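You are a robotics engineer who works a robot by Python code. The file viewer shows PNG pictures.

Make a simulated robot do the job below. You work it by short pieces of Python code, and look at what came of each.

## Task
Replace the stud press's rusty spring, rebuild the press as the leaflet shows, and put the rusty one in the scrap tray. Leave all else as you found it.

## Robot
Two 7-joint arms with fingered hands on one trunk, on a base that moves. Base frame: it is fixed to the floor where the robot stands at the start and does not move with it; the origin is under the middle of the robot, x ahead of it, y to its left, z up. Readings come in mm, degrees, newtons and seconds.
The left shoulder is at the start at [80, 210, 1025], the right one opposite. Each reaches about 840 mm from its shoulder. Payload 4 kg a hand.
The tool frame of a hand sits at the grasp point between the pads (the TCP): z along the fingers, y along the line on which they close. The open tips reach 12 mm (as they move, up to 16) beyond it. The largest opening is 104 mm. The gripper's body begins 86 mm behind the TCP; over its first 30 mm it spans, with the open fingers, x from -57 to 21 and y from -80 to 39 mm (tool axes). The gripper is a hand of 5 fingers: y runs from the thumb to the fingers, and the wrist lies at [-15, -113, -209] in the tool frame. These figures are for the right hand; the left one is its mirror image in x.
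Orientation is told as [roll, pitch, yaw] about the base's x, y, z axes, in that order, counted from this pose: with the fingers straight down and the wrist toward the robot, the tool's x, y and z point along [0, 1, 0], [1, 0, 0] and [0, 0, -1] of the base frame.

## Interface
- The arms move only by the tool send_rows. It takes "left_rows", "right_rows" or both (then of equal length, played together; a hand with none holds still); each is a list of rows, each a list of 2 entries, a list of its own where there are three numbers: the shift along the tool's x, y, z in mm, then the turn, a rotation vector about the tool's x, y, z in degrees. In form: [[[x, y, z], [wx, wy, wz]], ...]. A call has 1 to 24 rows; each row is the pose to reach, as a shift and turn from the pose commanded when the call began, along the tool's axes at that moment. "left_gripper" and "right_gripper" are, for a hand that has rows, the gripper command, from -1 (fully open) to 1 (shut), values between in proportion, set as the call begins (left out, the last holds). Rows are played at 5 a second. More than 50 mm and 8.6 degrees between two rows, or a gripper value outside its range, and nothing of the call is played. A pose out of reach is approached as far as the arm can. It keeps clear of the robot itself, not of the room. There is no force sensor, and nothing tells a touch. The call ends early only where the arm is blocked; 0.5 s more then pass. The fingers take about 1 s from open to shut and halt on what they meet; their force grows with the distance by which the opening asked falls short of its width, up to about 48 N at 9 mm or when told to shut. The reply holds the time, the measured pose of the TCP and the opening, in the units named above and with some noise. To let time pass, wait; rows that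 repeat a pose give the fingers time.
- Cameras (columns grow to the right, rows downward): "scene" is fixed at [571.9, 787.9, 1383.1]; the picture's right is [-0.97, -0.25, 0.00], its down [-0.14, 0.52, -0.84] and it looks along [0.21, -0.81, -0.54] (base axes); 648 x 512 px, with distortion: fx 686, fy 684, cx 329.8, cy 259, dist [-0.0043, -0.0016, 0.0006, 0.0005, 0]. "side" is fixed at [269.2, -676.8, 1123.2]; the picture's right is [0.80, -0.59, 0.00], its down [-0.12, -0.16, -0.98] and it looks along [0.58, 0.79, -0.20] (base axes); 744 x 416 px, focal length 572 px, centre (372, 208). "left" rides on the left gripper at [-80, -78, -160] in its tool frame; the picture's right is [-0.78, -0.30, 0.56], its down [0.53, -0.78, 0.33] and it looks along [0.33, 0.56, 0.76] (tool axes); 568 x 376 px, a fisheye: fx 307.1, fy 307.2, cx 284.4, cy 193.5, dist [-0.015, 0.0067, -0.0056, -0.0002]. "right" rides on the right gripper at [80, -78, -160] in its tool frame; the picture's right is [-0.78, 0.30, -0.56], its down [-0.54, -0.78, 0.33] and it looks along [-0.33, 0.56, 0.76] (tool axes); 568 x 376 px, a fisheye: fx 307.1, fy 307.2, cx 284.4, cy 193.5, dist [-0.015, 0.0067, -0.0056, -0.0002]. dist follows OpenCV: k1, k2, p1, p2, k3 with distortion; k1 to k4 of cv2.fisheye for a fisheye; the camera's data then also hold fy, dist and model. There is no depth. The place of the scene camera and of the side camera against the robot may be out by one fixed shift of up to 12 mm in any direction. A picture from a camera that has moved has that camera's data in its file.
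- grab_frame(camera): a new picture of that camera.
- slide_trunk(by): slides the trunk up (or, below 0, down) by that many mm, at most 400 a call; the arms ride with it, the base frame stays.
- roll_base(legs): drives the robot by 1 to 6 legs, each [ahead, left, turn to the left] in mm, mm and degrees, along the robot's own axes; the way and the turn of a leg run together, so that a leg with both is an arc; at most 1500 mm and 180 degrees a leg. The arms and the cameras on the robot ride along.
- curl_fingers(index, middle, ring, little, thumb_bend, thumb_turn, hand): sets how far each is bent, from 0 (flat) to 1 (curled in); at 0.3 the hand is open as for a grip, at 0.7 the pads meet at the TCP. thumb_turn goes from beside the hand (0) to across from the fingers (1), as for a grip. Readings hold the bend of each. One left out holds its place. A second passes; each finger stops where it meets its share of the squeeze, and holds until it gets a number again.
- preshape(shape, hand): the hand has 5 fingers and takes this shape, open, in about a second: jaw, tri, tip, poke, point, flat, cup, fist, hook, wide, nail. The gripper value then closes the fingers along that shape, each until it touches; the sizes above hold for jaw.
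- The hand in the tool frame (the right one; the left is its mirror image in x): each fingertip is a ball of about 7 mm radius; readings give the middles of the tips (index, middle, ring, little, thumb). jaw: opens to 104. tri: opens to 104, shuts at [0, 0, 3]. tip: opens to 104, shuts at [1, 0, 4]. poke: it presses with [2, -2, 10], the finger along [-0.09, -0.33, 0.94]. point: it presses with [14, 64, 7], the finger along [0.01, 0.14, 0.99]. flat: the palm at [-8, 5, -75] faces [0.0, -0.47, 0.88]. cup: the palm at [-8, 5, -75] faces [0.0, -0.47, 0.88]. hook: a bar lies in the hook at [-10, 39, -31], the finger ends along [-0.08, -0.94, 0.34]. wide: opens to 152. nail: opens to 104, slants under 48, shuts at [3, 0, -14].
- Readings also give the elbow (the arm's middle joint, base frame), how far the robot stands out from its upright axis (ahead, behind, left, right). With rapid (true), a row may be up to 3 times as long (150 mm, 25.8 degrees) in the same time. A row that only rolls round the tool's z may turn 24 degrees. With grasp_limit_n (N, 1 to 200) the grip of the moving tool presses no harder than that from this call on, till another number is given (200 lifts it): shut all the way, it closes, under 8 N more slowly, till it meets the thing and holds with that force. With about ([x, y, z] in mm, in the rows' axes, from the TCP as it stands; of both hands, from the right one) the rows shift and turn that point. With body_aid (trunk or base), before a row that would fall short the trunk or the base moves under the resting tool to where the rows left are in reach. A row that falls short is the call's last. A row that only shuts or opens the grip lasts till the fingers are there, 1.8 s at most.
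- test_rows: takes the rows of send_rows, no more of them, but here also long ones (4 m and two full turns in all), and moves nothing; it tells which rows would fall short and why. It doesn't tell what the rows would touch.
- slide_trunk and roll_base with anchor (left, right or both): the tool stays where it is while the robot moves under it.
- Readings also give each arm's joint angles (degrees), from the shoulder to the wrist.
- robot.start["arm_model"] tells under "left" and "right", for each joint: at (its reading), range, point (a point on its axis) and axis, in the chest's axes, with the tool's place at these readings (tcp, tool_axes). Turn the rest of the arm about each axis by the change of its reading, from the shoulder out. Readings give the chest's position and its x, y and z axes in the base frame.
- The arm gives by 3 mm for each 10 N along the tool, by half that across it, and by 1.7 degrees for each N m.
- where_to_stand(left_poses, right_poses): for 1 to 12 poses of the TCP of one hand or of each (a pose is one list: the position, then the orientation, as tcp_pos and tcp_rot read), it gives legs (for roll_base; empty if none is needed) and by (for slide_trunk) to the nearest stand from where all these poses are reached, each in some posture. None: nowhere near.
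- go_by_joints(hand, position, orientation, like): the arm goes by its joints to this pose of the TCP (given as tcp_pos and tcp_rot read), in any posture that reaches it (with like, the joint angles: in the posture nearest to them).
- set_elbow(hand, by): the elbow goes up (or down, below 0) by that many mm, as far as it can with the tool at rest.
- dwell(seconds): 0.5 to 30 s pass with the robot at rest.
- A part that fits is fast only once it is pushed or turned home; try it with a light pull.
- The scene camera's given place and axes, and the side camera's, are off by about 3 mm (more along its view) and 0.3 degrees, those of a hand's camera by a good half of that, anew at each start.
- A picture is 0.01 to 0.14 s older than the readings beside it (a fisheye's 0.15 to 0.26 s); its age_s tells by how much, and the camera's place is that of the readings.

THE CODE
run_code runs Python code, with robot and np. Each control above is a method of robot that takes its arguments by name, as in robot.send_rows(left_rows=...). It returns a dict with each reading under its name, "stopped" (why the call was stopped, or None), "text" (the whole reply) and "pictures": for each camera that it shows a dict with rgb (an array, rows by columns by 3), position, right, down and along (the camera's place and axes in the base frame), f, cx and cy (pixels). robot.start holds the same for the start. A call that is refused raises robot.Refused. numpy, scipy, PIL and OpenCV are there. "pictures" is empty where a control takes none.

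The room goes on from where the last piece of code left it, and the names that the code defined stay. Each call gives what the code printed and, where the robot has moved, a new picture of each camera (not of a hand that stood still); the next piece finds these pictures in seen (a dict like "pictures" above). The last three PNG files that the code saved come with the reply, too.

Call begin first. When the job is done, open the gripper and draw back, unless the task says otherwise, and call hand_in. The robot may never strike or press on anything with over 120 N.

Request:
begin()

```text
The code runs in /workdir/runs/start0.
t: 0.0
left_tcp_pos: [488.5, 359.9, 990.5]
left_tcp_rot: [-0.2, 0.1, 0.0]
left_grip_width: 103.8
left_shape: jaw
left_bend: [0.3, 0.3, 0.3, 0.3, 0.3, 0.97]
left_fingertips: [[-6.8, 57.7, 3.3], [11.4, 58.7, 3.3], [28.0, 60.4, -0.2], [42.4, 57.2, -18.9], [0.2, -58.9, 2.5]]
left_joint angles: [51.7, 75.8, -27.5, 94.6, 54.4, -115.4, 11.2]
left_elbow: [248.7, 441.6, 932.0]
right_tcp_pos: [522.5, -131.0, 994.4]
right_tcp_rot: [0.0, 0.2, 0.1]
right_grip_width: 103.4
right_shape: jaw
right_bend: [0.3, 0.3, 0.3, 0.3, 0.3, 0.97]
right_fingertips: [[6.3, 58.1, 2.7], [-10.7, 59.2, 3.6], [-27.5, 59.3, -0.3], [-43.5, 57.8, -19.7], [-0.2, -59.2, 3.1]]
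right_joint angles: [-37.8, 79.1, 32.9, 94.6, -49.5, -115.4, -24.8]
right_elbow: [302.5, -21.6, 949.0]
trunk travel left (down, up): [-400.0, 440.0]
robot x, y, heading: [0.2, 1.9, 0.0]
stands out: [599.0, 270.0, 511.0, 299.0]
chest position: [3.3, 1.3, 1025.2]
chest axes: [[1.0, 0.0, -0.0028], [0.0, 1.0, -0.0013], [0.0028, 0.0013, 1.0]]
at 0 s; pictures: scene, right, left, side
```

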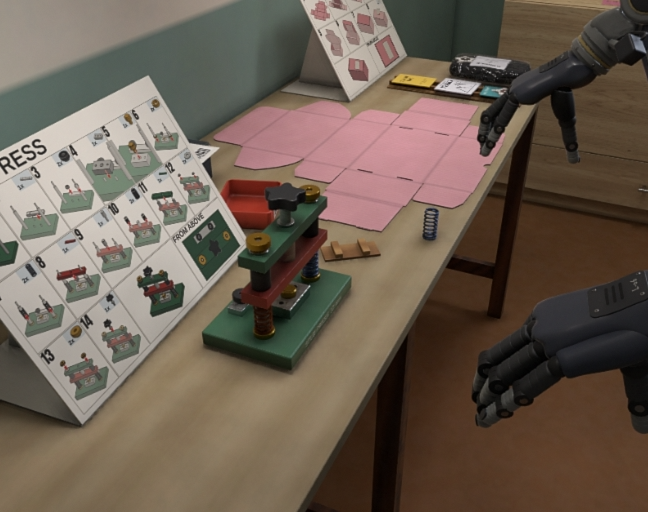

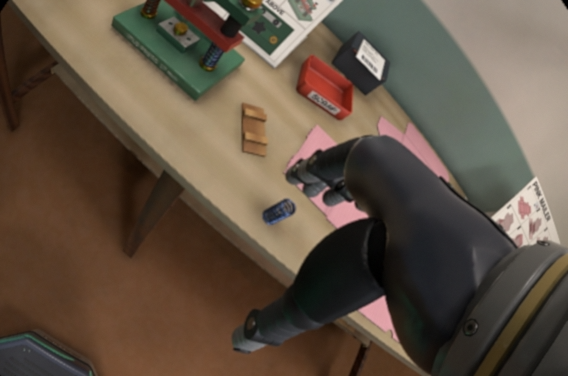

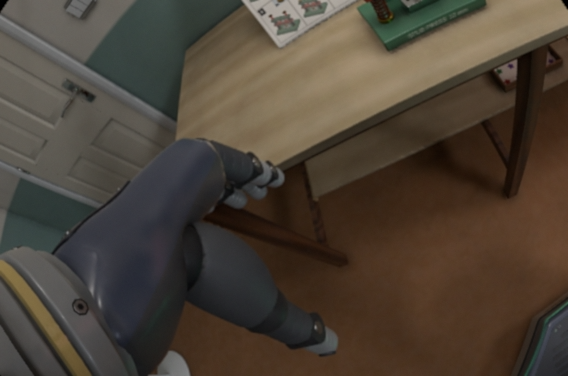

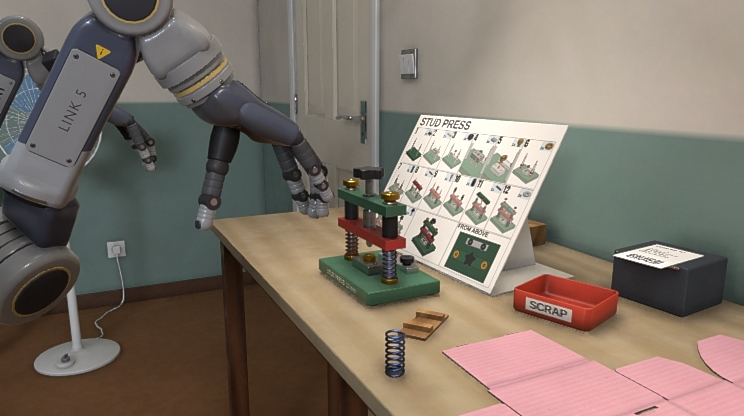

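```python
import numpy as np, cv2
from PIL import Image
print(robot.start.keys())
for k,v in robot.start['pictures'].items():
    print(k,{a:b for a,b in v.items() if a!='rgb'})
print(robot.start['arm_model'])
def crop(pic,x0,y0,x1,y1,s=4,name='crop.png'):
    im=Image.fromarray(pic['rgb']).crop((x0,y0,x1,y1)).resize((int((x1-x0)*s),int((y1-y0)*s)),Image.BICUBIC)
    im.save(name)
P=robot.start['pictures']
crop(P['scene'],0,60,260,430,4,'a.png')
crop(P['scene'],190,160,460,380,5,'b.png')
crop(P['side'],300,100,630,400,4,'c.png')
```

```text
dict_keys(['stopped', 'text', 't', 'left_tcp_pos', 'left_tcp_rot', 'left_grip_width', 'left_shape', 'left_bend', 'left_fingertips', 'left_joint angles', 'left_elbow', 'right_tcp_pos', 'right_tcp_rot', 'right_grip_width', 'right_shape', 'right_bend', 'right_fingertips', 'right_joint angles', 'right_elbow', 'trunk travel left (down, up)', 'robot x, y, heading', 'stands out', 'chest position', 'chest axes', 'pictures', 'arm_model'])
scene {'position': array([ 571.9,  787.9, 1383.1]), 'right': array([-0.9675, -0.2528,  0.    ]), 'down': array([-0.1363,  0.5215, -0.8423]), 'along': array([ 0.213 , -0.8149, -0.539 ]), 'f': 686.0, 'cx': 329.8, 'cy': 259.0, 'fy': 684.0, 'dist': array([-0.0043, -0.0016,  0.0006,  0.0005,  0.    ]), 'model': 'radial', 'age_s': 0.047}
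right {'position': array([ 444.3,  -50.7, 1155.8]), 'right': array([ 0.2965, -0.7765,  0.556 ]), 'down': array([-0.7771, -0.5346, -0.3322]), 'along': array([ 0.5552, -0.3335, -0.7619]), 'f': 307.1, 'cx': 284.4, 'cy': 193.5, 'fy': 307.2, 'dist': array([-0.015 ,  0.0067, -0.0056, -0.0002]), 'model': 'fisheye', 'age_s': 0.18}
left {'position': array([ 409.8,  279.3, 1149.3]), 'right': array([-0.2963, -0.7763, -0.5564]), 'down': array([-0.7772,  0.5345, -0.3319]), 'along': array([ 0.5551,  0.3341, -0.7617]), 'f': 307.1, 'cx': 284.4, 'cy': 193.5, 'fy': 307.2, 'dist': array([-0.015 ,  0.0067, -0.0056, -0.0002]), 'model': 'fisheye', 'age_s': 0.25}
side {'position': array([ 269.2, -676.8, 1123.2]), 'right': array([ 0.8048, -0.5935,  0.    ]), 'down': array([-0.1214, -0.1646, -0.9789]), 'along': array([ 0.581 ,  0.7878, -0.2045]), 'f': 571.5, 'cx': 372.0, 'cy': 208.0, 'age_s': 0.043}
{'left': {'at': [51.73, 75.79, -27.5, 94.56, 54.4, -115.41, 11.17], 'range': [[-107.0, 107.0], [-66.0, 124.0], [-147.0, 147.0], [2.0, 147.0], [-164.0, 164.0], [-115.0, 115.0], [-172.0, 172.0]], 'point': [[77.0, 208.5, 70.6], [77.2, 208.6, 0.6], [131.3, 277.2, -21.3], [247.6, 439.4, -89.5], [277.6, 407.4, -1.8], [368.5, 371.5, 177.3], [410.9, 371.6, 121.6]], 'axis': [[-0.0028, -0.0013, 1.0], [0.7851, -0.6194, 0.0013], [-0.6011, -0.7614, 0.2429], [0.6274, -0.6378, -0.4467], [-0.4457, 0.1764, -0.8777], [-0.154, -0.9809, -0.1189], [-0.6054, -0.0014, 0.796]], 'slides': [False, False, False, False, False, False, False], 'tcp': [482.9, 356.8, -31.5], 'tool_axes': [[-0.0001, 1.0, 0.0017], [1.0, 0.0001, 0.0044], [0.0044, 0.0017, -1.0]]}, 'right': {'at': [-37.83, 79.15, 32.93, 94.55, -49.54, -115.42, -24.78], 'range': [[-107.0, 107.0], [-66.0, 124.0], [-147.0, 147.0], [2.0, 147.0], [-164.0, 164.0], [-115.0, 115.0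], [-172.0, 172.0]], 'point': [[77.0, -211.5, 70.0], [77.2, -211.4, 0.0], [147.0, -157.1, -16.6], [300.9, -23.9, -72.1], [322.4, -71.9, 10.7], [402.6, -149.5, 181.5], [445.0, -149.4, 125.8]], 'axis': [[0.0028, 0.0013, -1.0], [0.6133, -0.7898, 0.0006], [0.7762, 0.6026, -0.1853], [0.4355, -0.725, -0.5336], [0.3929, -0.3803, 0.8373], [-0.3336, -0.9074, -0.2556], [0.6053, 0.0016, -0.796]], 'slides': [False, False, False, False, False, False, False], 'tcp': [517.0, -134.0, -27.2], 'tool_axes': [[0.0, 1.0, 0.002], [1.0, 0.0, 0.0044], [0.0044, 0.002, -1.0]]}}
at 0 s; pictures: a.png, b.png, c.png
```

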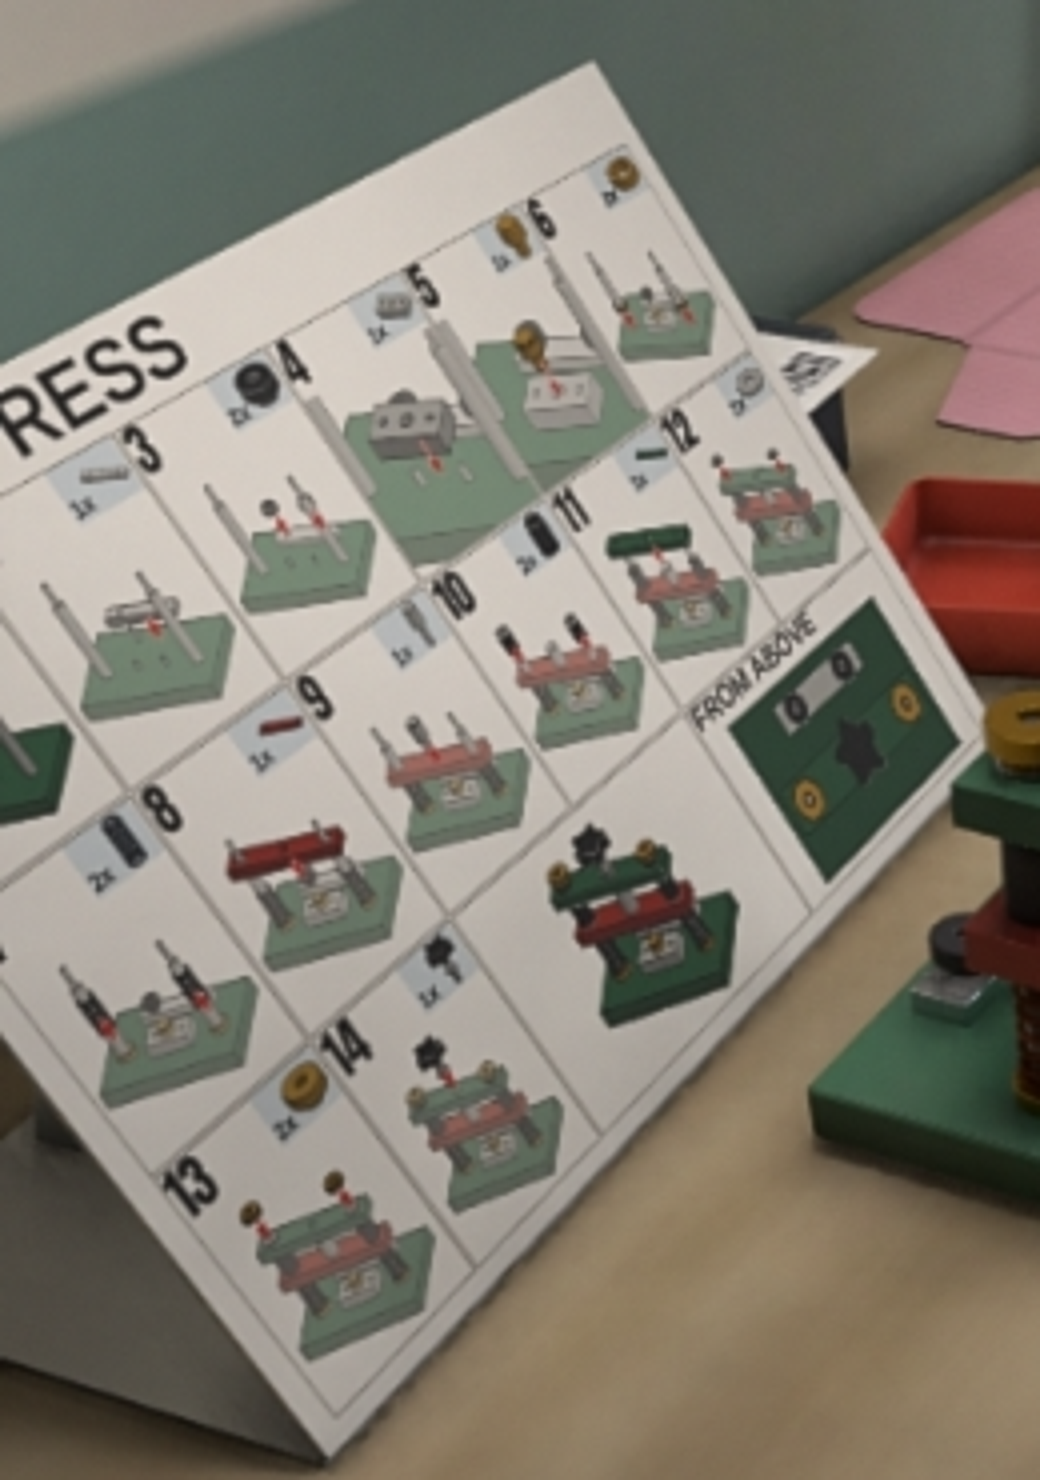

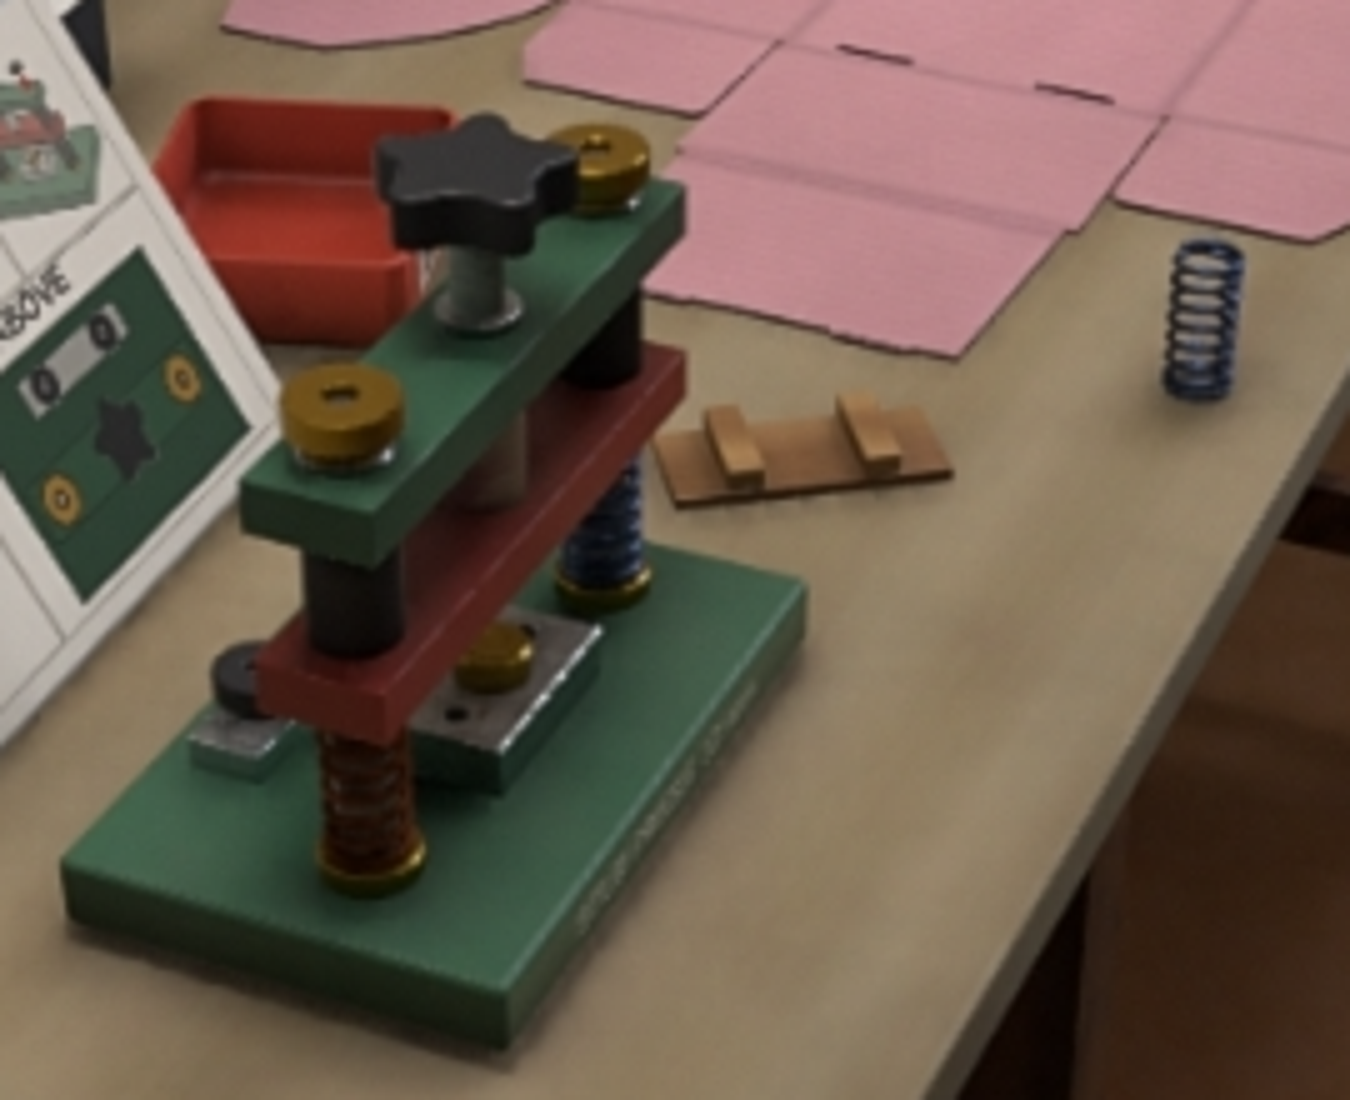

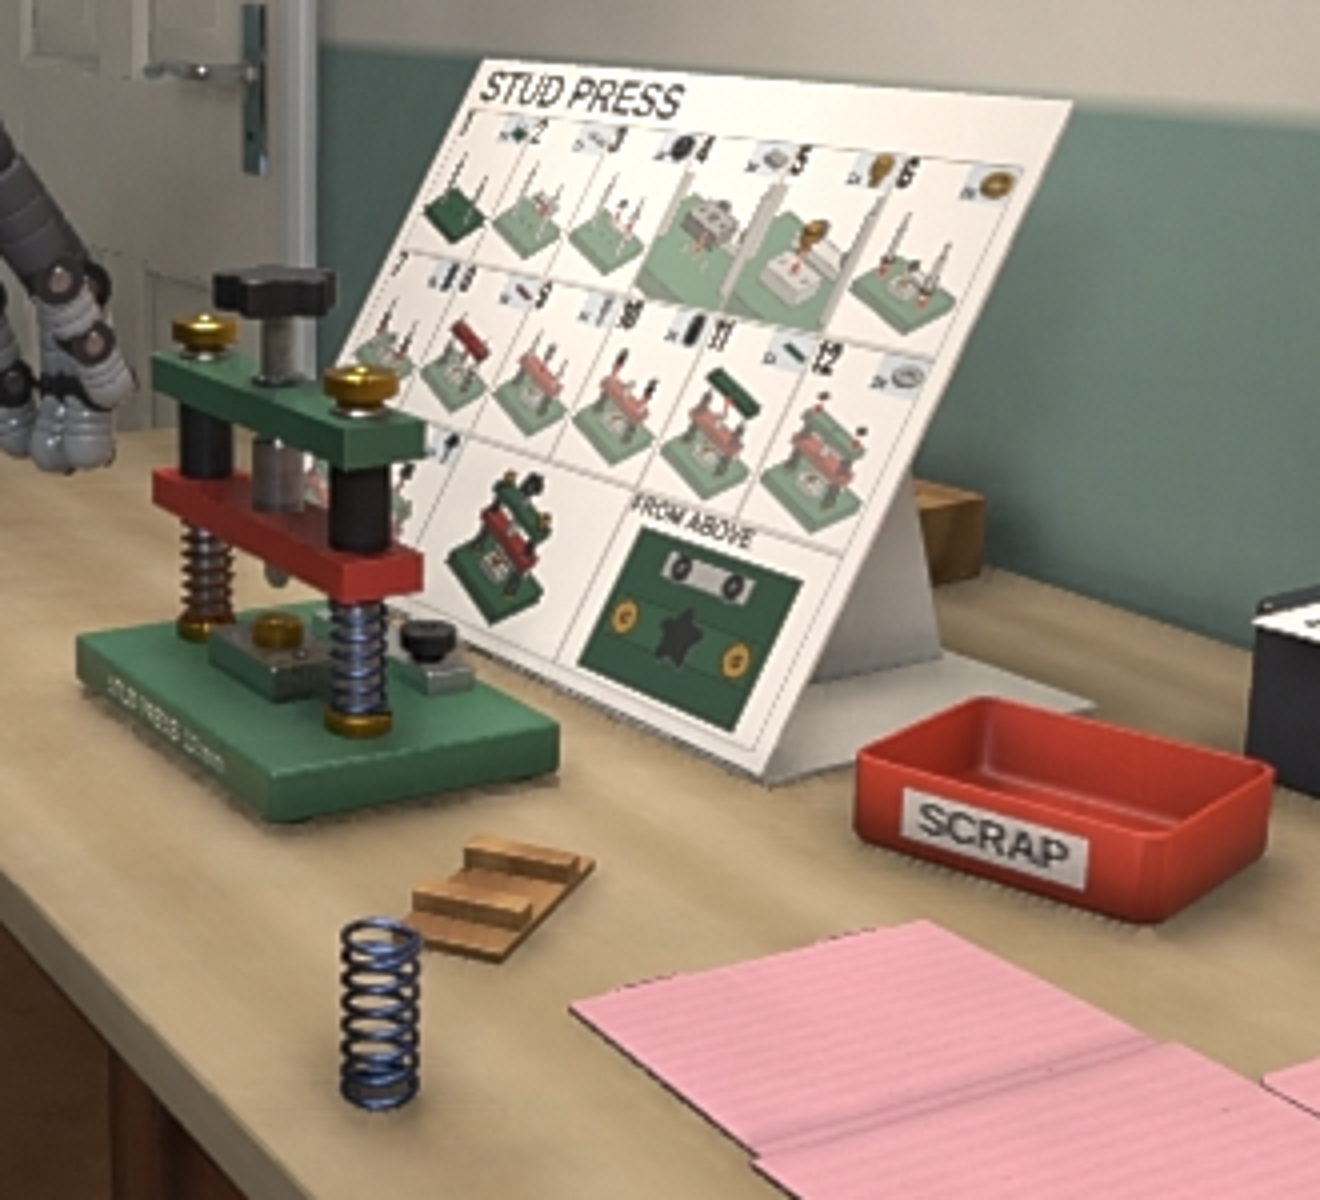

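```python
import time
from scipy.spatial.transform import Rotation as Rot
def ray(pic,u,v):
    fx=pic['f']; fy=pic.get('fy',fx)
    K=np.array([[fx,0,pic['cx']],[0,fy,pic['cy']],[0,0,1.]])
    p=np.array([[[u,v]]],float)
    m=pic.get('model')
    if m=='fisheye':
        x=(u-pic['cx'])/fx; y=(v-pic['cy'])/fy; td=np.hypot(x,y); th=td; k=pic['dist']
        for _ in range(20):
            th=td/(1+k[0]*th**2+k[1]*th**4+k[2]*th**6+k[3]*th**8)
        s=np.sin(th)/max(td,1e-9); d=np.array([x*s,y*s,np.cos(th)])
    elif m=='radial':
        x,y=cv2.undistortPoints(p,K,np.array(pic['dist']))[0,0]; d=np.array([x,y,1.])
    else:
        d=np.array([(u-pic['cx'])/fx,(v-pic['cy'])/fy,1.])
    w=d[0]*np.array(pic['right'])+d[1]*np.array(pic['down'])+d[2]*np.array(pic['along'])
    return np.array(pic['position'],float),w/np.linalg.norm(w)
def proj(pic,X):
    X=np.atleast_2d(np.array(X,float))-np.array(pic['position'])
    c=np.stack([X@np.array(pic['right']),X@np.array(pic['down']),X@np.array(pic['along'])],1)
    fx=pic['f']; fy=pic.get('fy',fx); m=pic.get('model')
    if m=='fisheye':
        r=np.hypot(c[:,0],c[:,1]); th=np.arctan2(r,c[:,2]); k=pic['dist']
        td=th*(1+k[0]*th**2+k[1]*th**4+k[2]*th**6+k[3]*th**8)
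        x=c[:,0]/np.maximum(r,1e-9)*td; y=c[:,1]/np.maximum(r,1e-9)*td
    else:
        x=c[:,0]/c[:,2]; y=c[:,1]/c[:,2]
        if m=='radial':
            k1,k2,p1,p2,k3=pic['dist']; r2=x*x+y*y; f=1+k1*r2+k2*r2**2+k3*r2**3
            x,y=x*f+2*p1*x*y+p2*(r2+2*x*x), y*f+p1*(r2+2*y*y)+2*p2*x*y
    return np.stack([fx*x+pic['cx'],fy*y+pic['cy']],1).squeeze()
def tri(*obs):
    A=np.zeros((3,3)); b=np.zeros(3); R=[]
    for pic,u,v in obs:
        o,d=ray(pic,u,v); M=np.eye(3)-np.outer(d,d); A+=M; b+=M@o; R.append((o,M))
    X=np.linalg.solve(A,b)
    return X.round(1),[round(float(np.linalg.norm(M@(X-o))),1) for o,M in R]
def onz(pic,u,v,z):
    o,d=ray(pic,u,v); return (o+d*(z-o[2])/d[2]).round(1)
S=P['scene'];D=P['side']
def sb(x,y): return (S,190+x/5-.5,160+y/5-.5)
def sc(x,y): return (D,300+x/4-.5,100+y/4-.5)
for n,a,b in [('nutL',(340,393),(203,319)),('nutR',(597,146),(360,372)),('knob',(478,160),(275,274)),('newspr top',(1210,257),(381,935)),('newspr bot',(1198,385),(379,1092)),
  ('base FL top',(508,990),(78,636)),('base FR top',(806,582),(272,778)),('top FL',(378,516),(153,354)),('top FR',(686,186),(343,428)),('ram FL',(386,688),(153,472)),('ram FR',(686,352),(342,566)),
  ('anvil',(492,642),(278,622)),('rest corner',(952,472),(497,960)),('pink',(958,356),(570,1010))]:
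    print(n,tri(sb(*a),sc(*b)))
print(tri((S,330/4,60+1462/4),(D,300,200)))
```

```text
nutL (array([827.3, 142.1, 969.2]), [1.9, 1.9])
nutR (array([805. ,   2.5, 968.5]), [2.0, 2.0])
knob (array([815. ,  72.1, 997.6]), [1.6, 1.6])
newspr top (array([ 657.6, -198. ,  849. ]), [2.9, 2.9])
newspr bot (array([ 657.4, -198.5,  800.2]), [3.2, 3.2])
base FL top (array([780.3, 175.3, 824.5]), [1.4, 1.4])
base FR top (array([749.2, -18.5, 823.1]), [3.1, 3.1])
top FL (array([812.7, 162. , 951.2]), [0.3, 0.3])
top FR (array([784.7, -13.2, 951.5]), [1.8, 1.8])
ram FL (array([812.7, 160.7, 899.3]), [2.2, 2.2])
ram FR (array([784.6, -13.9, 898.4]), [2.4, 2.4])
anvil (array([816.2,  70.4, 850.7]), [2.5, 2.5])
rest corner (array([ 737.3, -148.1,  793.5]), [7.4, 7.4])
pink (array([ 737.5, -194.1,  801.6]), [3.4, 3.4])
(array([893.4, 413.7, 895.9]), [21.1, 21.1])
at 0 s; pictures: none, as the robot has not moved
```

```python
for n,(u,v) in dict(edge1=(300,510),edge2=(405,335),edge3=(460,245),edge4=(537,105),leafbl=(82,424),leafbr=(247,238),pink1=(381,231),pink2=(319,218),rest1=(380,254),rest2=(325,261),rest3=(320,247),rest4=(374,241),tray=(270,228),leftfar=(0,511),a=(0,420)).items():
    print(n,onz(S,u,v,800))
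for n,(u,v) in dict(e1=(211,220),e2=(300,322),e3=(376,400),far=(300,211),leafbr=(491,296),tray1=(514,310),tray2=(586,331),tray3=(617,314),pink1=(442,352),pink2=(530,330),pink3=(490,390)).items():
    print(n,onz(D,u,v,800))
print(tri((S,594/4,60+62/4),sc(1073,101)))
R=P['right'];L=P['left']
crop(R,80,0,400,240,4,'a.png')
print(robot.start['text'])
```

```text
edge1 [712.9 366.8 800. ]
edge2 [656.5  64.6 800. ]
edge3 [ 607.9 -188.4  800. ]
edge4 [ 490.7 -896.8  800. ]
leafbl [988.3 318.4 800. ]
leafbr [ 951.4 -121.6  800. ]
pink1 [ 741.1 -200.4  800. ]
pink2 [ 854.1 -217.4  800. ]
rest1 [ 728.6 -128.3  800. ]
rest2 [808.1 -86.1 800. ]
rest3 [ 826.9 -124.7  800. ]
rest4 [ 745.9 -165.3  800. ]
tray [ 925.3 -162.8  800. ]
leftfar [1003.5  444.3  800. ]
a [1083.4  337.   800. ]
e1 [774.3 689.7 800. ]
e2 [637.4  -6.  800. ]
e3 [ 600.  -235.5  800. ]
far [1007.6  651.7  800. ]
leafbr [933.3 -95.5 800. ]
tray1 [ 916.3 -156.1  800. ]
tray2 [ 935.7 -264.1  800. ]
tray3 [1025.6 -255.8  800. ]
pink1 [ 734.1 -194.2  800. ]
pink2 [ 877.  -216.7  800. ]
pink3 [ 712.8 -293.1  800. ]
(array([1083.4, -110.4, 1066.2]), [0.6, 0.6])
t: 0.0
left_tcp_pos: [488.5, 359.9, 990.5]
left_tcp_rot: [-0.2, 0.1, 0.0]
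left_grip_width: 103.8
left_shape: jaw
left_bend: [0.3, 0.3, 0.3, 0.3, 0.3, 0.97]
left_fingertips: [[-6.8, 57.7, 3.3], [11.4, 58.7, 3.3], [28.0, 60.4, -0.2], [42.4, 57.2, -18.9], [0.2, -58.9, 2.5]]
left_joint angles: [51.7, 75.8, -27.5, 94.6, 54.4, -115.4, 11.2]
left_elbow: [248.7, 441.6, 932.0]
right_tcp_pos: [522.5, -131.0, 994.4]
right_tcp_rot: [0.0, 0.2, 0.1]
right_grip_width: 103.4
right_shape: jaw
right_bend: [0.3, 0.3, 0.3, 0.3, 0.3, 0.97]
right_fingertips: [[6.3, 58.1, 2.7], [-10.7, 59.2, 3.6], [-27.5, 59.3, -0.3], [-43.5, 57.8, -19.7], [-0.2, -59.2, 3.1]]
right_joint angles: [-37.8, 79.1, 32.9, 94.6, -49.5, -115.4, -24.8]
right_elbow: [302.5, -21.6, 949.0]
trunk travel left (down, up): [-400.0, 440.0]
robot x, y, heading: [0.2, 1.9, 0.0]
stands out: [599.0, 270.0, 511.0, 299.0]
chest position: [3.3, 1.3, 1025.2]
chest axes: [[1.0, 0.0, -0.0028], [0.0, 1.0, -0.0013], [0.0028, 0.0013, 1.0]]
at 0 s; pictures: a.png
```

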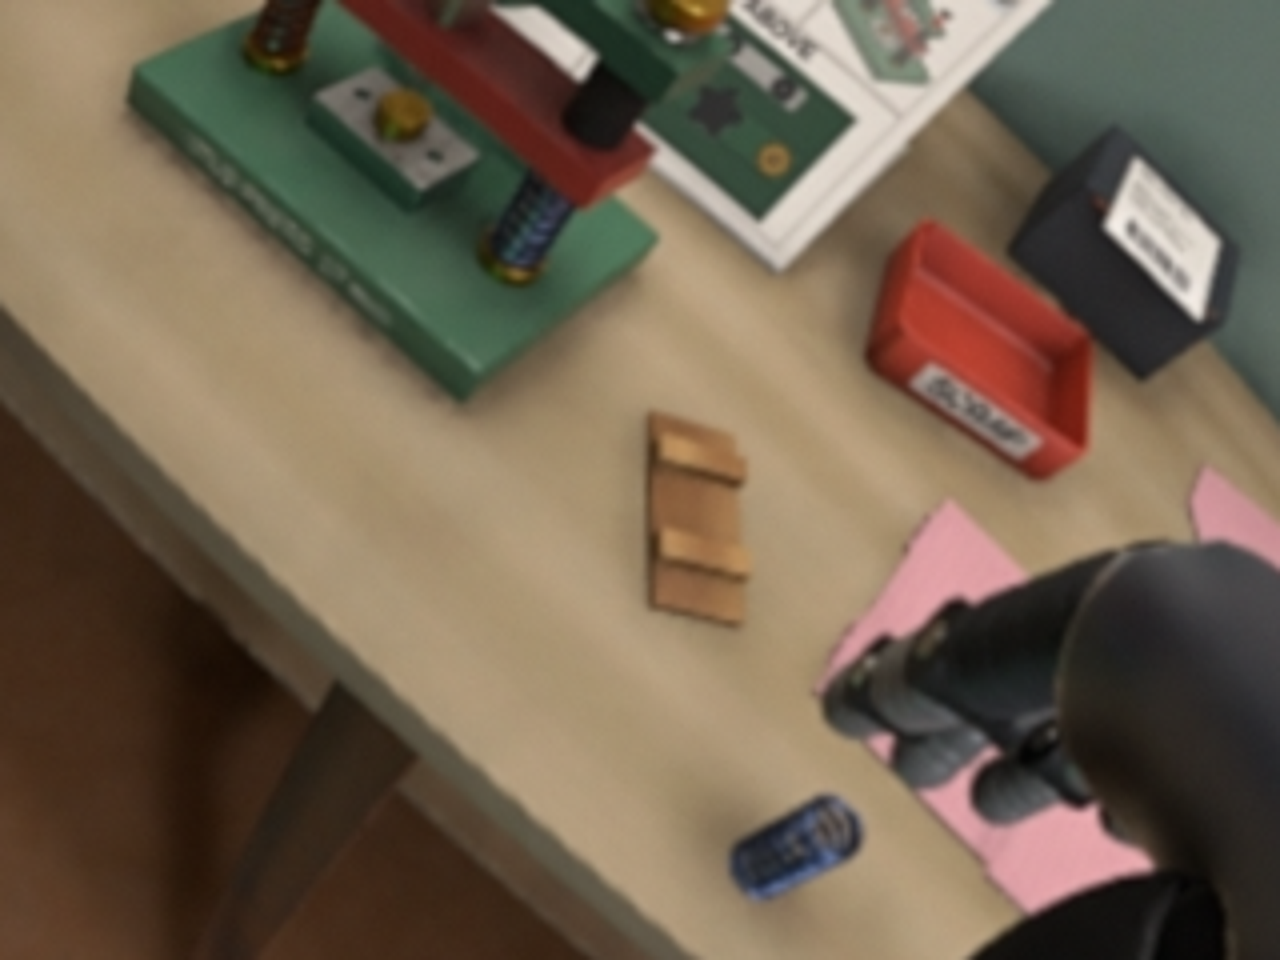

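```python
from scipy.optimize import least_squares
R0=np.array([[0,1,0],[1,0,0],[0,0,-1.]]).T
def rpy2R(r): return Rot.from_euler('xyz',r,degrees=True).as_matrix()@R0
def R2rpy(R): return Rot.from_matrix(R@R0.T).as_euler('xyz',degrees=True)
AM=robot.start['arm_model']
def fk(hand,q,pts=False):
    m=AM[hand]; R=np.eye(3); t=np.zeros(3); out=[]
    for i in range(7):
        a=np.array(m['axis'][i]); a=a/np.linalg.norm(a); p=np.array(m['point'][i])
        out.append(R@p+t)
        Ri=Rot.from_rotvec(a*np.radians(q[i]-m['at'][i])).as_matrix()
        t=R@(p-Ri@p)+t; R=R@Ri
    pos=R@np.array(m['tcp'])+t; RR=R@np.array(m['tool_axes']).T
    return (pos,RR,out) if pts else (pos,RR)
def ik(hand,pos,R,q0,margin=3,w=0.002):
    rg=np.array(AM[hand]['range']); lo=rg[:,0]+margin; hi=rg[:,1]-margin
    q0=np.clip(q0,lo+.01,hi-.01)
    def f(q):
        p,RR=fk(hand,q)
        return np.r_[(p-pos),Rot.from_matrix(RR@R.T).as_rotvec()*300,w*(q-q0)]
    s=least_squares(f,q0,bounds=(lo,hi),max_nfev=60)
    return s.x,np.linalg.norm(s.fun[:6])
t0=time.time()
for hand,y in (('right',-70),('right',-200),('right',70)):
  for dist in (480,560,640):
    for dz in (-150,-300):
        res=[]
        for sg in (1,-1):
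            q=np.array(AM[hand]['at']); last=None
            for yaw in range(0,181,20):
                q2,e=ik(hand,np.array([dist,y,dz]),rpy2R([0,0,sg*yaw]),q)
                if e>2: break
                q=q2; last=sg*yaw
            res.append(last)
        print(hand,y,dist,dz,res)
print(time.time()-t0)
```

```text
right -70 480 -150 [160, -140]
right -70 480 -300 [180, -160]
right -70 560 -150 [120, -100]
right -70 560 -300 [140, -120]
right -70 640 -150 [80, -80]
right -70 640 -300 [80, -80]
right -200 480 -150 [140, -180]
right -200 480 -300 [180, -180]
right -200 560 -150 [120, -120]
right -200 560 -300 [140, -160]
right -200 640 -150 [80, -100]
right -200 640 -300 [80, -100]
right 70 480 -150 [160, -100]
right 70 480 -300 [160, -120]
right 70 560 -150 [120, -80]
right 70 560 -300 [120, -60]
right 70 640 -150 [80, -40]
right 70 640 -300 [80, -40]
28.43662190437317
at 0 s; pictures: none, as the robot has not moved
```

```python
r=robot.slide_trunk(by=250)
print(r['text'])
A=[]
for i in range(8):
    r=robot.grab_frame(camera='right')
    A.append(np.r_[r['t'],r['right_tcp_pos'],r['right_tcp_rot'],r['left_tcp_pos'],r['left_tcp_rot'],r['robot x, y, heading']] if 'right_tcp_pos' in r else 0)
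print(r['text'])
np.set_printoptions(suppress=True,precision=2,linewidth=200)
print(np.array(A))
```

```text
t: 3.6
left_tcp_pos: [489.2, 360.9, 1238.8]
left_tcp_rot: [-0.2, 0.1, 0.0]
left_grip_width: 103.8
left_shape: jaw
left_bend: [0.3, 0.3, 0.3, 0.3, 0.3, 0.97]
left_fingertips: [[-6.8, 57.7, 3.3], [11.4, 58.7, 3.3], [28.0, 60.4, -0.2], [42.4, 57.2, -18.9], [0.2, -58.9, 2.5]]
left_joint angles: [51.7, 75.9, -27.4, 94.5, 54.4, -115.6, 11.2]
left_elbow: [250.4, 441.0, 1183.2]
right_tcp_pos: [522.5, -130.8, 1244.9]
right_tcp_rot: [-0.1, 0.2, 0.1]
right_grip_width: 103.4
right_shape: jaw
right_bend: [0.3, 0.3, 0.3, 0.3, 0.3, 0.97]
right_fingertips: [[6.3, 58.1, 2.7], [-10.7, 59.2, 3.6], [-27.5, 59.3, -0.3], [-43.5, 57.8, -19.7], [-0.2, -59.2, 3.1]]
right_joint angles: [-37.8, 79.2, 32.9, 94.5, -49.6, -115.5, -24.8]
right_elbow: [306.5, -24.7, 1202.3]
trunk travel left (down, up): [-650.0, 190.0]
robot x, y, heading: [0.2, 1.9, 0.0]
stands out: [599.0, 270.0, 512.0, 299.0]
chest position: [3.5, 1.5, 1272.6]
chest axes: [[1.0, 0.0, -0.003], [0.0, 1.0, -0.0015], [0.003, 0.0015, 1.0]]
taken
[0 0 0 0 0 0 0 0]
at 4 s; pictures: scene, right, left, side
```

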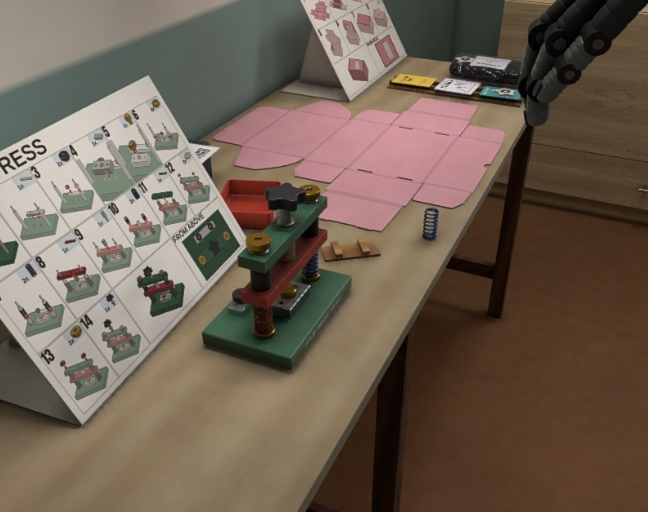

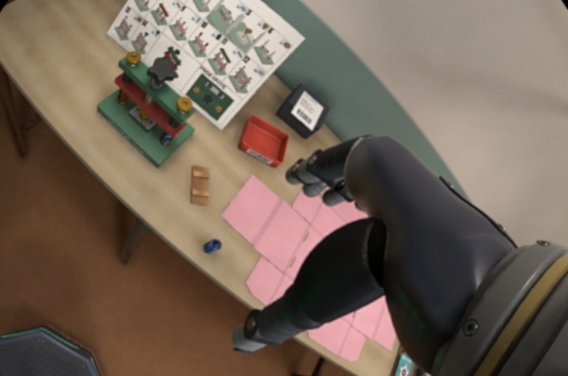

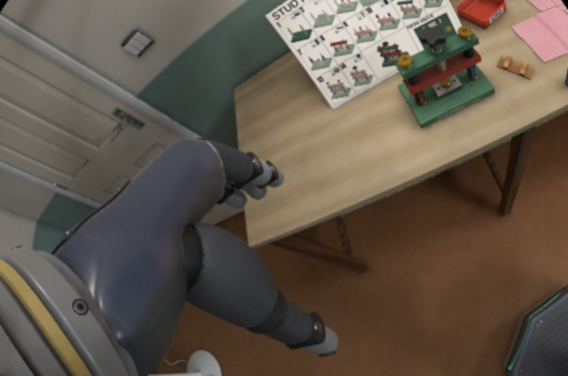

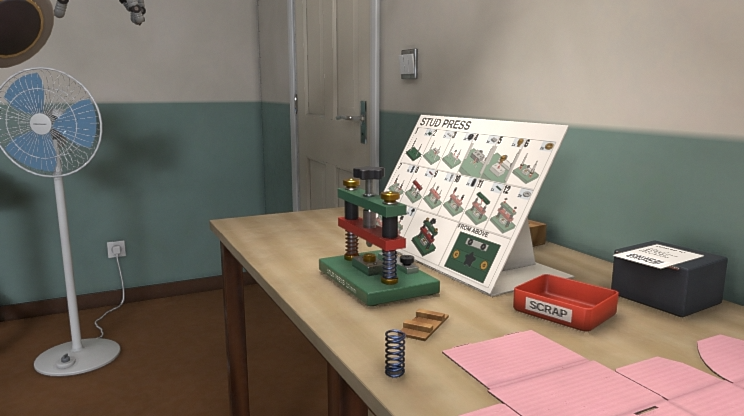

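```python
import pickle
REF=dict(seen)
pickle.dump((P,REF),open('ref.pkl','wb'))
print(r.keys())
r=robot.roll_base(legs=[[0,0,-9],[274,197,0]])
print(r['text'])
A=[]
for i in range(6):
    r=robot.dwell(seconds=0.5)
    A.append(np.r_[r['t'],r['right_tcp_pos'],r['right_tcp_rot'],r['left_tcp_pos'],r['left_tcp_rot'],r['robot x, y, heading']])
print(np.array(A))
```

```text
dict_keys(['stopped', 'text', 'taken', 'pictures'])
t: 7.0
left_tcp_pos: [843.3, 435.0, 1239.2]
left_tcp_rot: [-0.2, 0.2, -8.9]
left_grip_width: 103.8
left_shape: jaw
left_bend: [0.3, 0.3, 0.3, 0.3, 0.3, 0.97]
left_fingertips: [[-6.8, 57.7, 3.3], [11.4, 58.7, 3.3], [28.0, 60.4, -0.2], [42.4, 57.2, -18.9], [0.2, -58.9, 2.5]]
left_joint angles: [51.7, 75.9, -27.4, 94.4, 54.4, -115.6, 11.2]
left_elbow: [620.7, 552.2, 1182.6]
right_tcp_pos: [800.9, -54.9, 1244.2]
right_tcp_rot: [-0.2, 0.2, -8.9]
right_grip_width: 103.4
right_shape: jaw
right_bend: [0.3, 0.3, 0.3, 0.3, 0.3, 0.97]
right_fingertips: [[6.3, 58.1, 2.7], [-10.7, 59.2, 3.6], [-27.5, 59.3, -0.3], [-43.5, 57.8, -19.7], [-0.2, -59.2, 3.1]]
right_joint angles: [-37.8, 79.2, 32.8, 94.4, -49.6, -115.5, -24.7]
right_elbow: [600.3, 86.0, 1199.9]
trunk travel left (down, up): [-649.0, 191.0]
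robot x, y, heading: [303.3, 153.4, -8.8]
stands out: [600.0, 270.0, 512.0, 298.0]
chest position: [307.4, 157.5, 1273.6]
chest axes: [[0.9877, -0.1561, -0.0037], [0.1561, 0.9877, -0.0021], [0.0039, 0.0015, 1.0]]
[[   7.5  799.9  -56.1 1244.7   -0.1    0.1   -9.   843.3  434.7 1240.4   -0.1    0.1   -9.   303.3  153.4   -8.8]
 [   8.   799.5  -56.3 1244.8   -0.1    0.1   -9.   842.9  434.4 1240.6   -0.1    0.1   -9.   303.3  153.4   -8.8]
 [   8.5  799.6  -56.2 1244.8   -0.1    0.1   -9.   843.   434.5 1240.5   -0.1    0.1   -9.   303.3  153.4   -8.8]
 [   9.   799.7  -56.2 1244.8   -0.1    0.1   -9.   843.   434.6 1240.5   -0.1    0.1   -9.   303.3  153.4   -8.8]
 [   9.5  799.7  -56.2 1244.8   -0.1    0.1   -9.   843.1  434.5 1240.5   -0.1    0.1   -9.   303.3  153.4   -8.8]
 [  10.1  799.7  -56.2 1244.8   -0.1    0.1   -9.   843.   434.5 1240.5   -0.1    0.1   -9.   303.3  153.4   -8.8]]
at 10 s; pictures: scene, right, left, side
```

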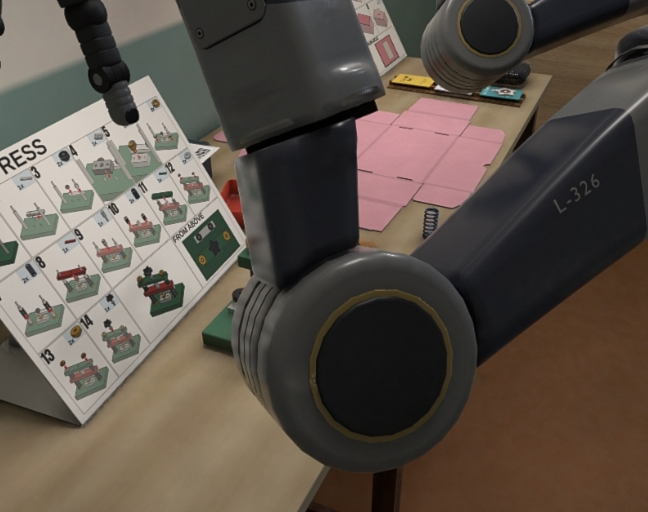

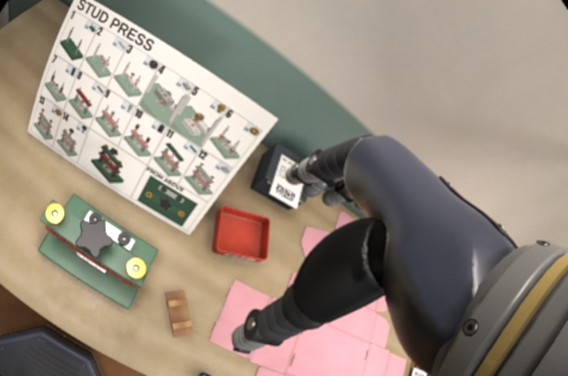

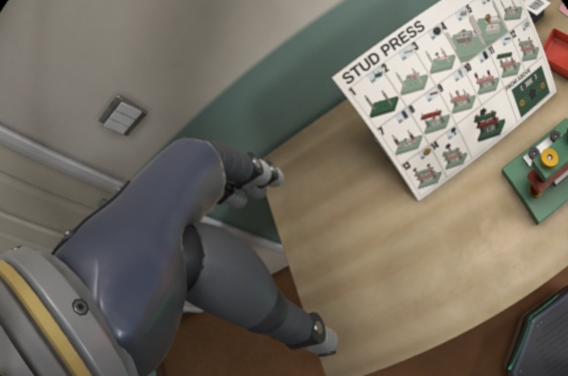

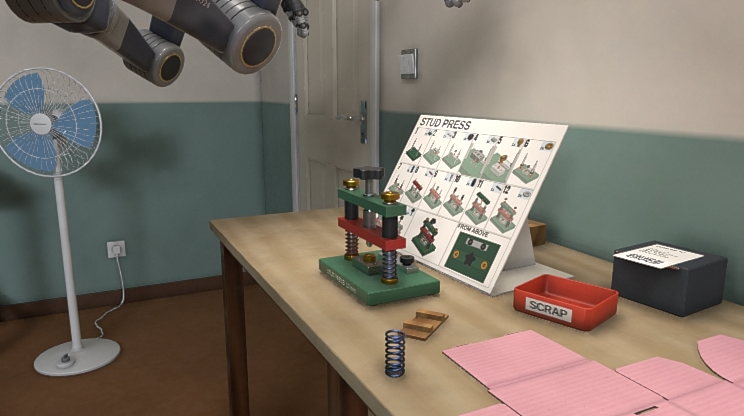

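```python
from scipy.spatial.transform import Slerp
last=r
CMD={h:(np.array(r[h+'_tcp_pos'],float),rpy2R(r[h+'_tcp_rot'])) for h in('left','right')}
YAW=-9.0; O=np.array([816.,72.,0.])
def Rz(a): return Rot.from_euler('z',a,degrees=True).as_matrix()
def W(u,v,z): return O+Rz(YAW)@np.array([u,v,z],float)
def toW(X): return (Rz(YAW).T@(np.array(X,float)-O))
def ori(yaw=0,pitch=0,roll=0): return rpy2R([roll,pitch,yaw+YAW])
def meas(h): return np.array(last[h+'_tcp_pos'],float),rpy2R(last[h+'_tcp_rot'])
def sync(h): CMD[h]=meas(h)
def st(h):
    p,R=meas(h); c,Rc=CMD[h]
    rp=R2rpy(Rz(-YAW)@R)
    print(h,'t',last['t'],'W',toW(p).round(1),'rpy',rp.round(1),'err',(Rz(YAW).T@(p-c)).round(1),(Rz(YAW).T@Rot.from_matrix(R@Rc.T).as_rotvec(degrees=True)).round(1),'grip',last[h+'_grip_width'],'q',np.round(last[h+'_joint angles']).astype(int),'stopped',last['stopped'])
def interp(p0,Ra,p1,Rb,step,astep):
    rv=Rot.from_matrix(Rb@Ra.T).as_rotvec()
    n=max(1,int(np.ceil(max(np.linalg.norm(p1-p0)/step,np.degrees(np.linalg.norm(rv))/astep)-1e-6)))
    return [(p0+(p1-p0)*k/n,Rot.from_rotvec(rv*k/n).as_matrix()@Ra) for k in range(1,n+1)]
def torows(h,poses):
    p0,Ra=CMD[h]
    return [[(Ra.T@(p-p0)).tolist(),Rot.from_matrix(Ra.T@R).as_rotvec(degrees=True).tolist()] for p,R in poses]
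def play(h,poses,grip=None,**kw):
    global last
    for i in range(0,len(poses),24):
        ch=poses[i:i+24]
        a={h+'_rows':torows(h,ch)}
        if grip is not None and i==0: a[h+'_gripper']=grip
        last=robot.send_rows(**a,**kw)
        CMD[h]=ch[-1]
        if last['stopped']:
            print('STOPPED:',last['stopped']); print(last['text'][:400]); return False
    return True
def move(h,p=None,R=None,step=30,astep=6,grip=None,via=(),**kw):
    p0,Ra=CMD[h]; poses=[]
    for (pp,RR) in list(via)+[(p,R)]:
        pp=p0 if pp is None else np.array(pp,float); RR=Ra if RR is None else RR
        poses+=interp(p0,Ra,pp,RR,step,astep); p0,Ra=pp,RR
    return play(h,poses,grip,**kw)
def rel(h,du=0,dv=0,dz=0,**kw): return move(h,CMD[h][0]+Rz(YAW)@np.array([du,dv,dz],float),**kw)
def wait(s=0.5):
    global last
    last=robot.dwell(seconds=s)
def snap(c): return robot.grab_frame(camera=c)['pictures'][c]
def test(h,p,R):
    return robot.test_rows(**{h+'_rows':torows(h,[(np.array(p,float),R)])})['text']
print(test('left',W(-250,330,1080),ori(0)))
print(test('right',W(60,-60,1090),ori(0,-20)))
```

```text
every row is in reach
left fingertips at the last pose, as now bent (base frame): [[675.0, 421.0, 1077.0], [678.0, 438.0, 1076.0], [682.0, 454.0, 1080.0], [681.0, 469.0, 1099.0], [560.0, 445.0, 1078.0]]
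every row is in reach
right fingertips at the last pose, as now bent (base frame): [[920.0, 1.0, 1107.0], [918.0, -16.0, 1107.0], [914.0, -33.0, 1110.0], [904.0, -46.0, 1128.0], [810.0, 12.0, 1068.0]]
at 10 s; pictures: scene, side
```

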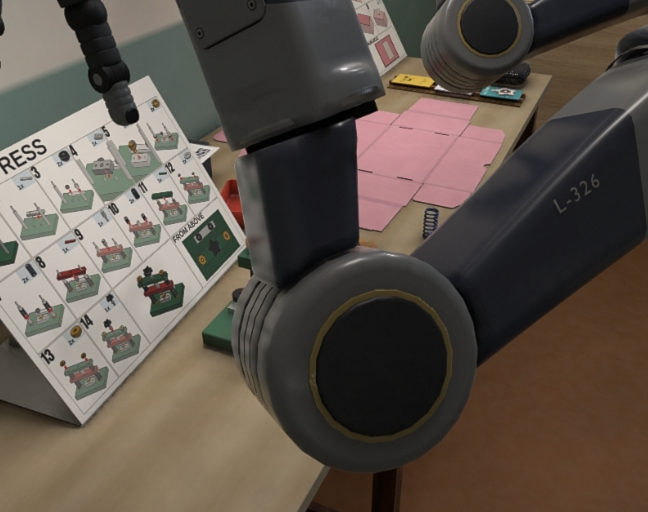

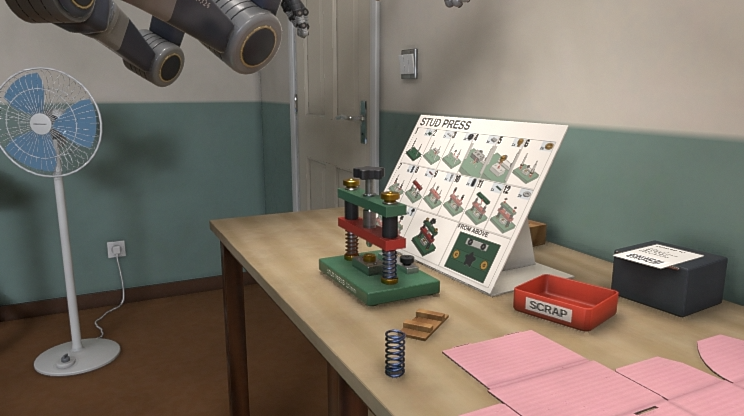

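```python
move('left',W(-230,330,1000),ori(-20)); st('left')
move('right',W(70,-60,1080),ori(0,-15)); wait(); st('right')
def rectify(pic,look,up=(0,0,1),f=700,size=(1200,900),name=None):
    c=np.array(pic['position'],float); a=np.array(look,float)-c; a/=np.linalg.norm(a)
    rt=np.cross(a,up); rt/=np.linalg.norm(rt); dn=np.cross(a,rt)
    xs,ys=np.meshgrid(np.arange(size[0])-size[0]/2,np.arange(size[1])-size[1]/2)
    X=c+100*(a[None]+(xs.ravel()/f)[:,None]*rt+(ys.ravel()/f)[:,None]*dn)
    uv=proj(pic,X).astype(np.float32)
    im=cv2.remap(pic['rgb'],uv[:,0].reshape(xs.shape),uv[:,1].reshape(xs.shape),cv2.INTER_CUBIC)
    if name: Image.fromarray(im).save(name)
    return dict(rgb=im,position=c,right=rt,down=dn,along=a,f=f,cx=size[0]/2,cy=size[1]/2)
pr=snap('right')
_=rectify(pr,(1030,80,930),f=1000,size=(1500,1100),name='a.png')
```

```text
left t 12.8 W [-232.7  330.5  996.5] rpy [ -0.1   0.2 -19.8] err [-2.7  0.5 -3.5] [-0.   0.2  0.2] grip 103.8 q [ 108    9  -53  132   48 -115  -45] stopped None
right t 15.2 W [  68.1  -59.3 1076.3] rpy [  0.2 -14.8   0.1] err [-1.9  0.7 -3.7] [0.2 0.2 0.2] grip 103.7 q [-56  49  50  97 -35 -73  -9] stopped None
at 15 s; pictures: scene, right, left, side, a.png
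```

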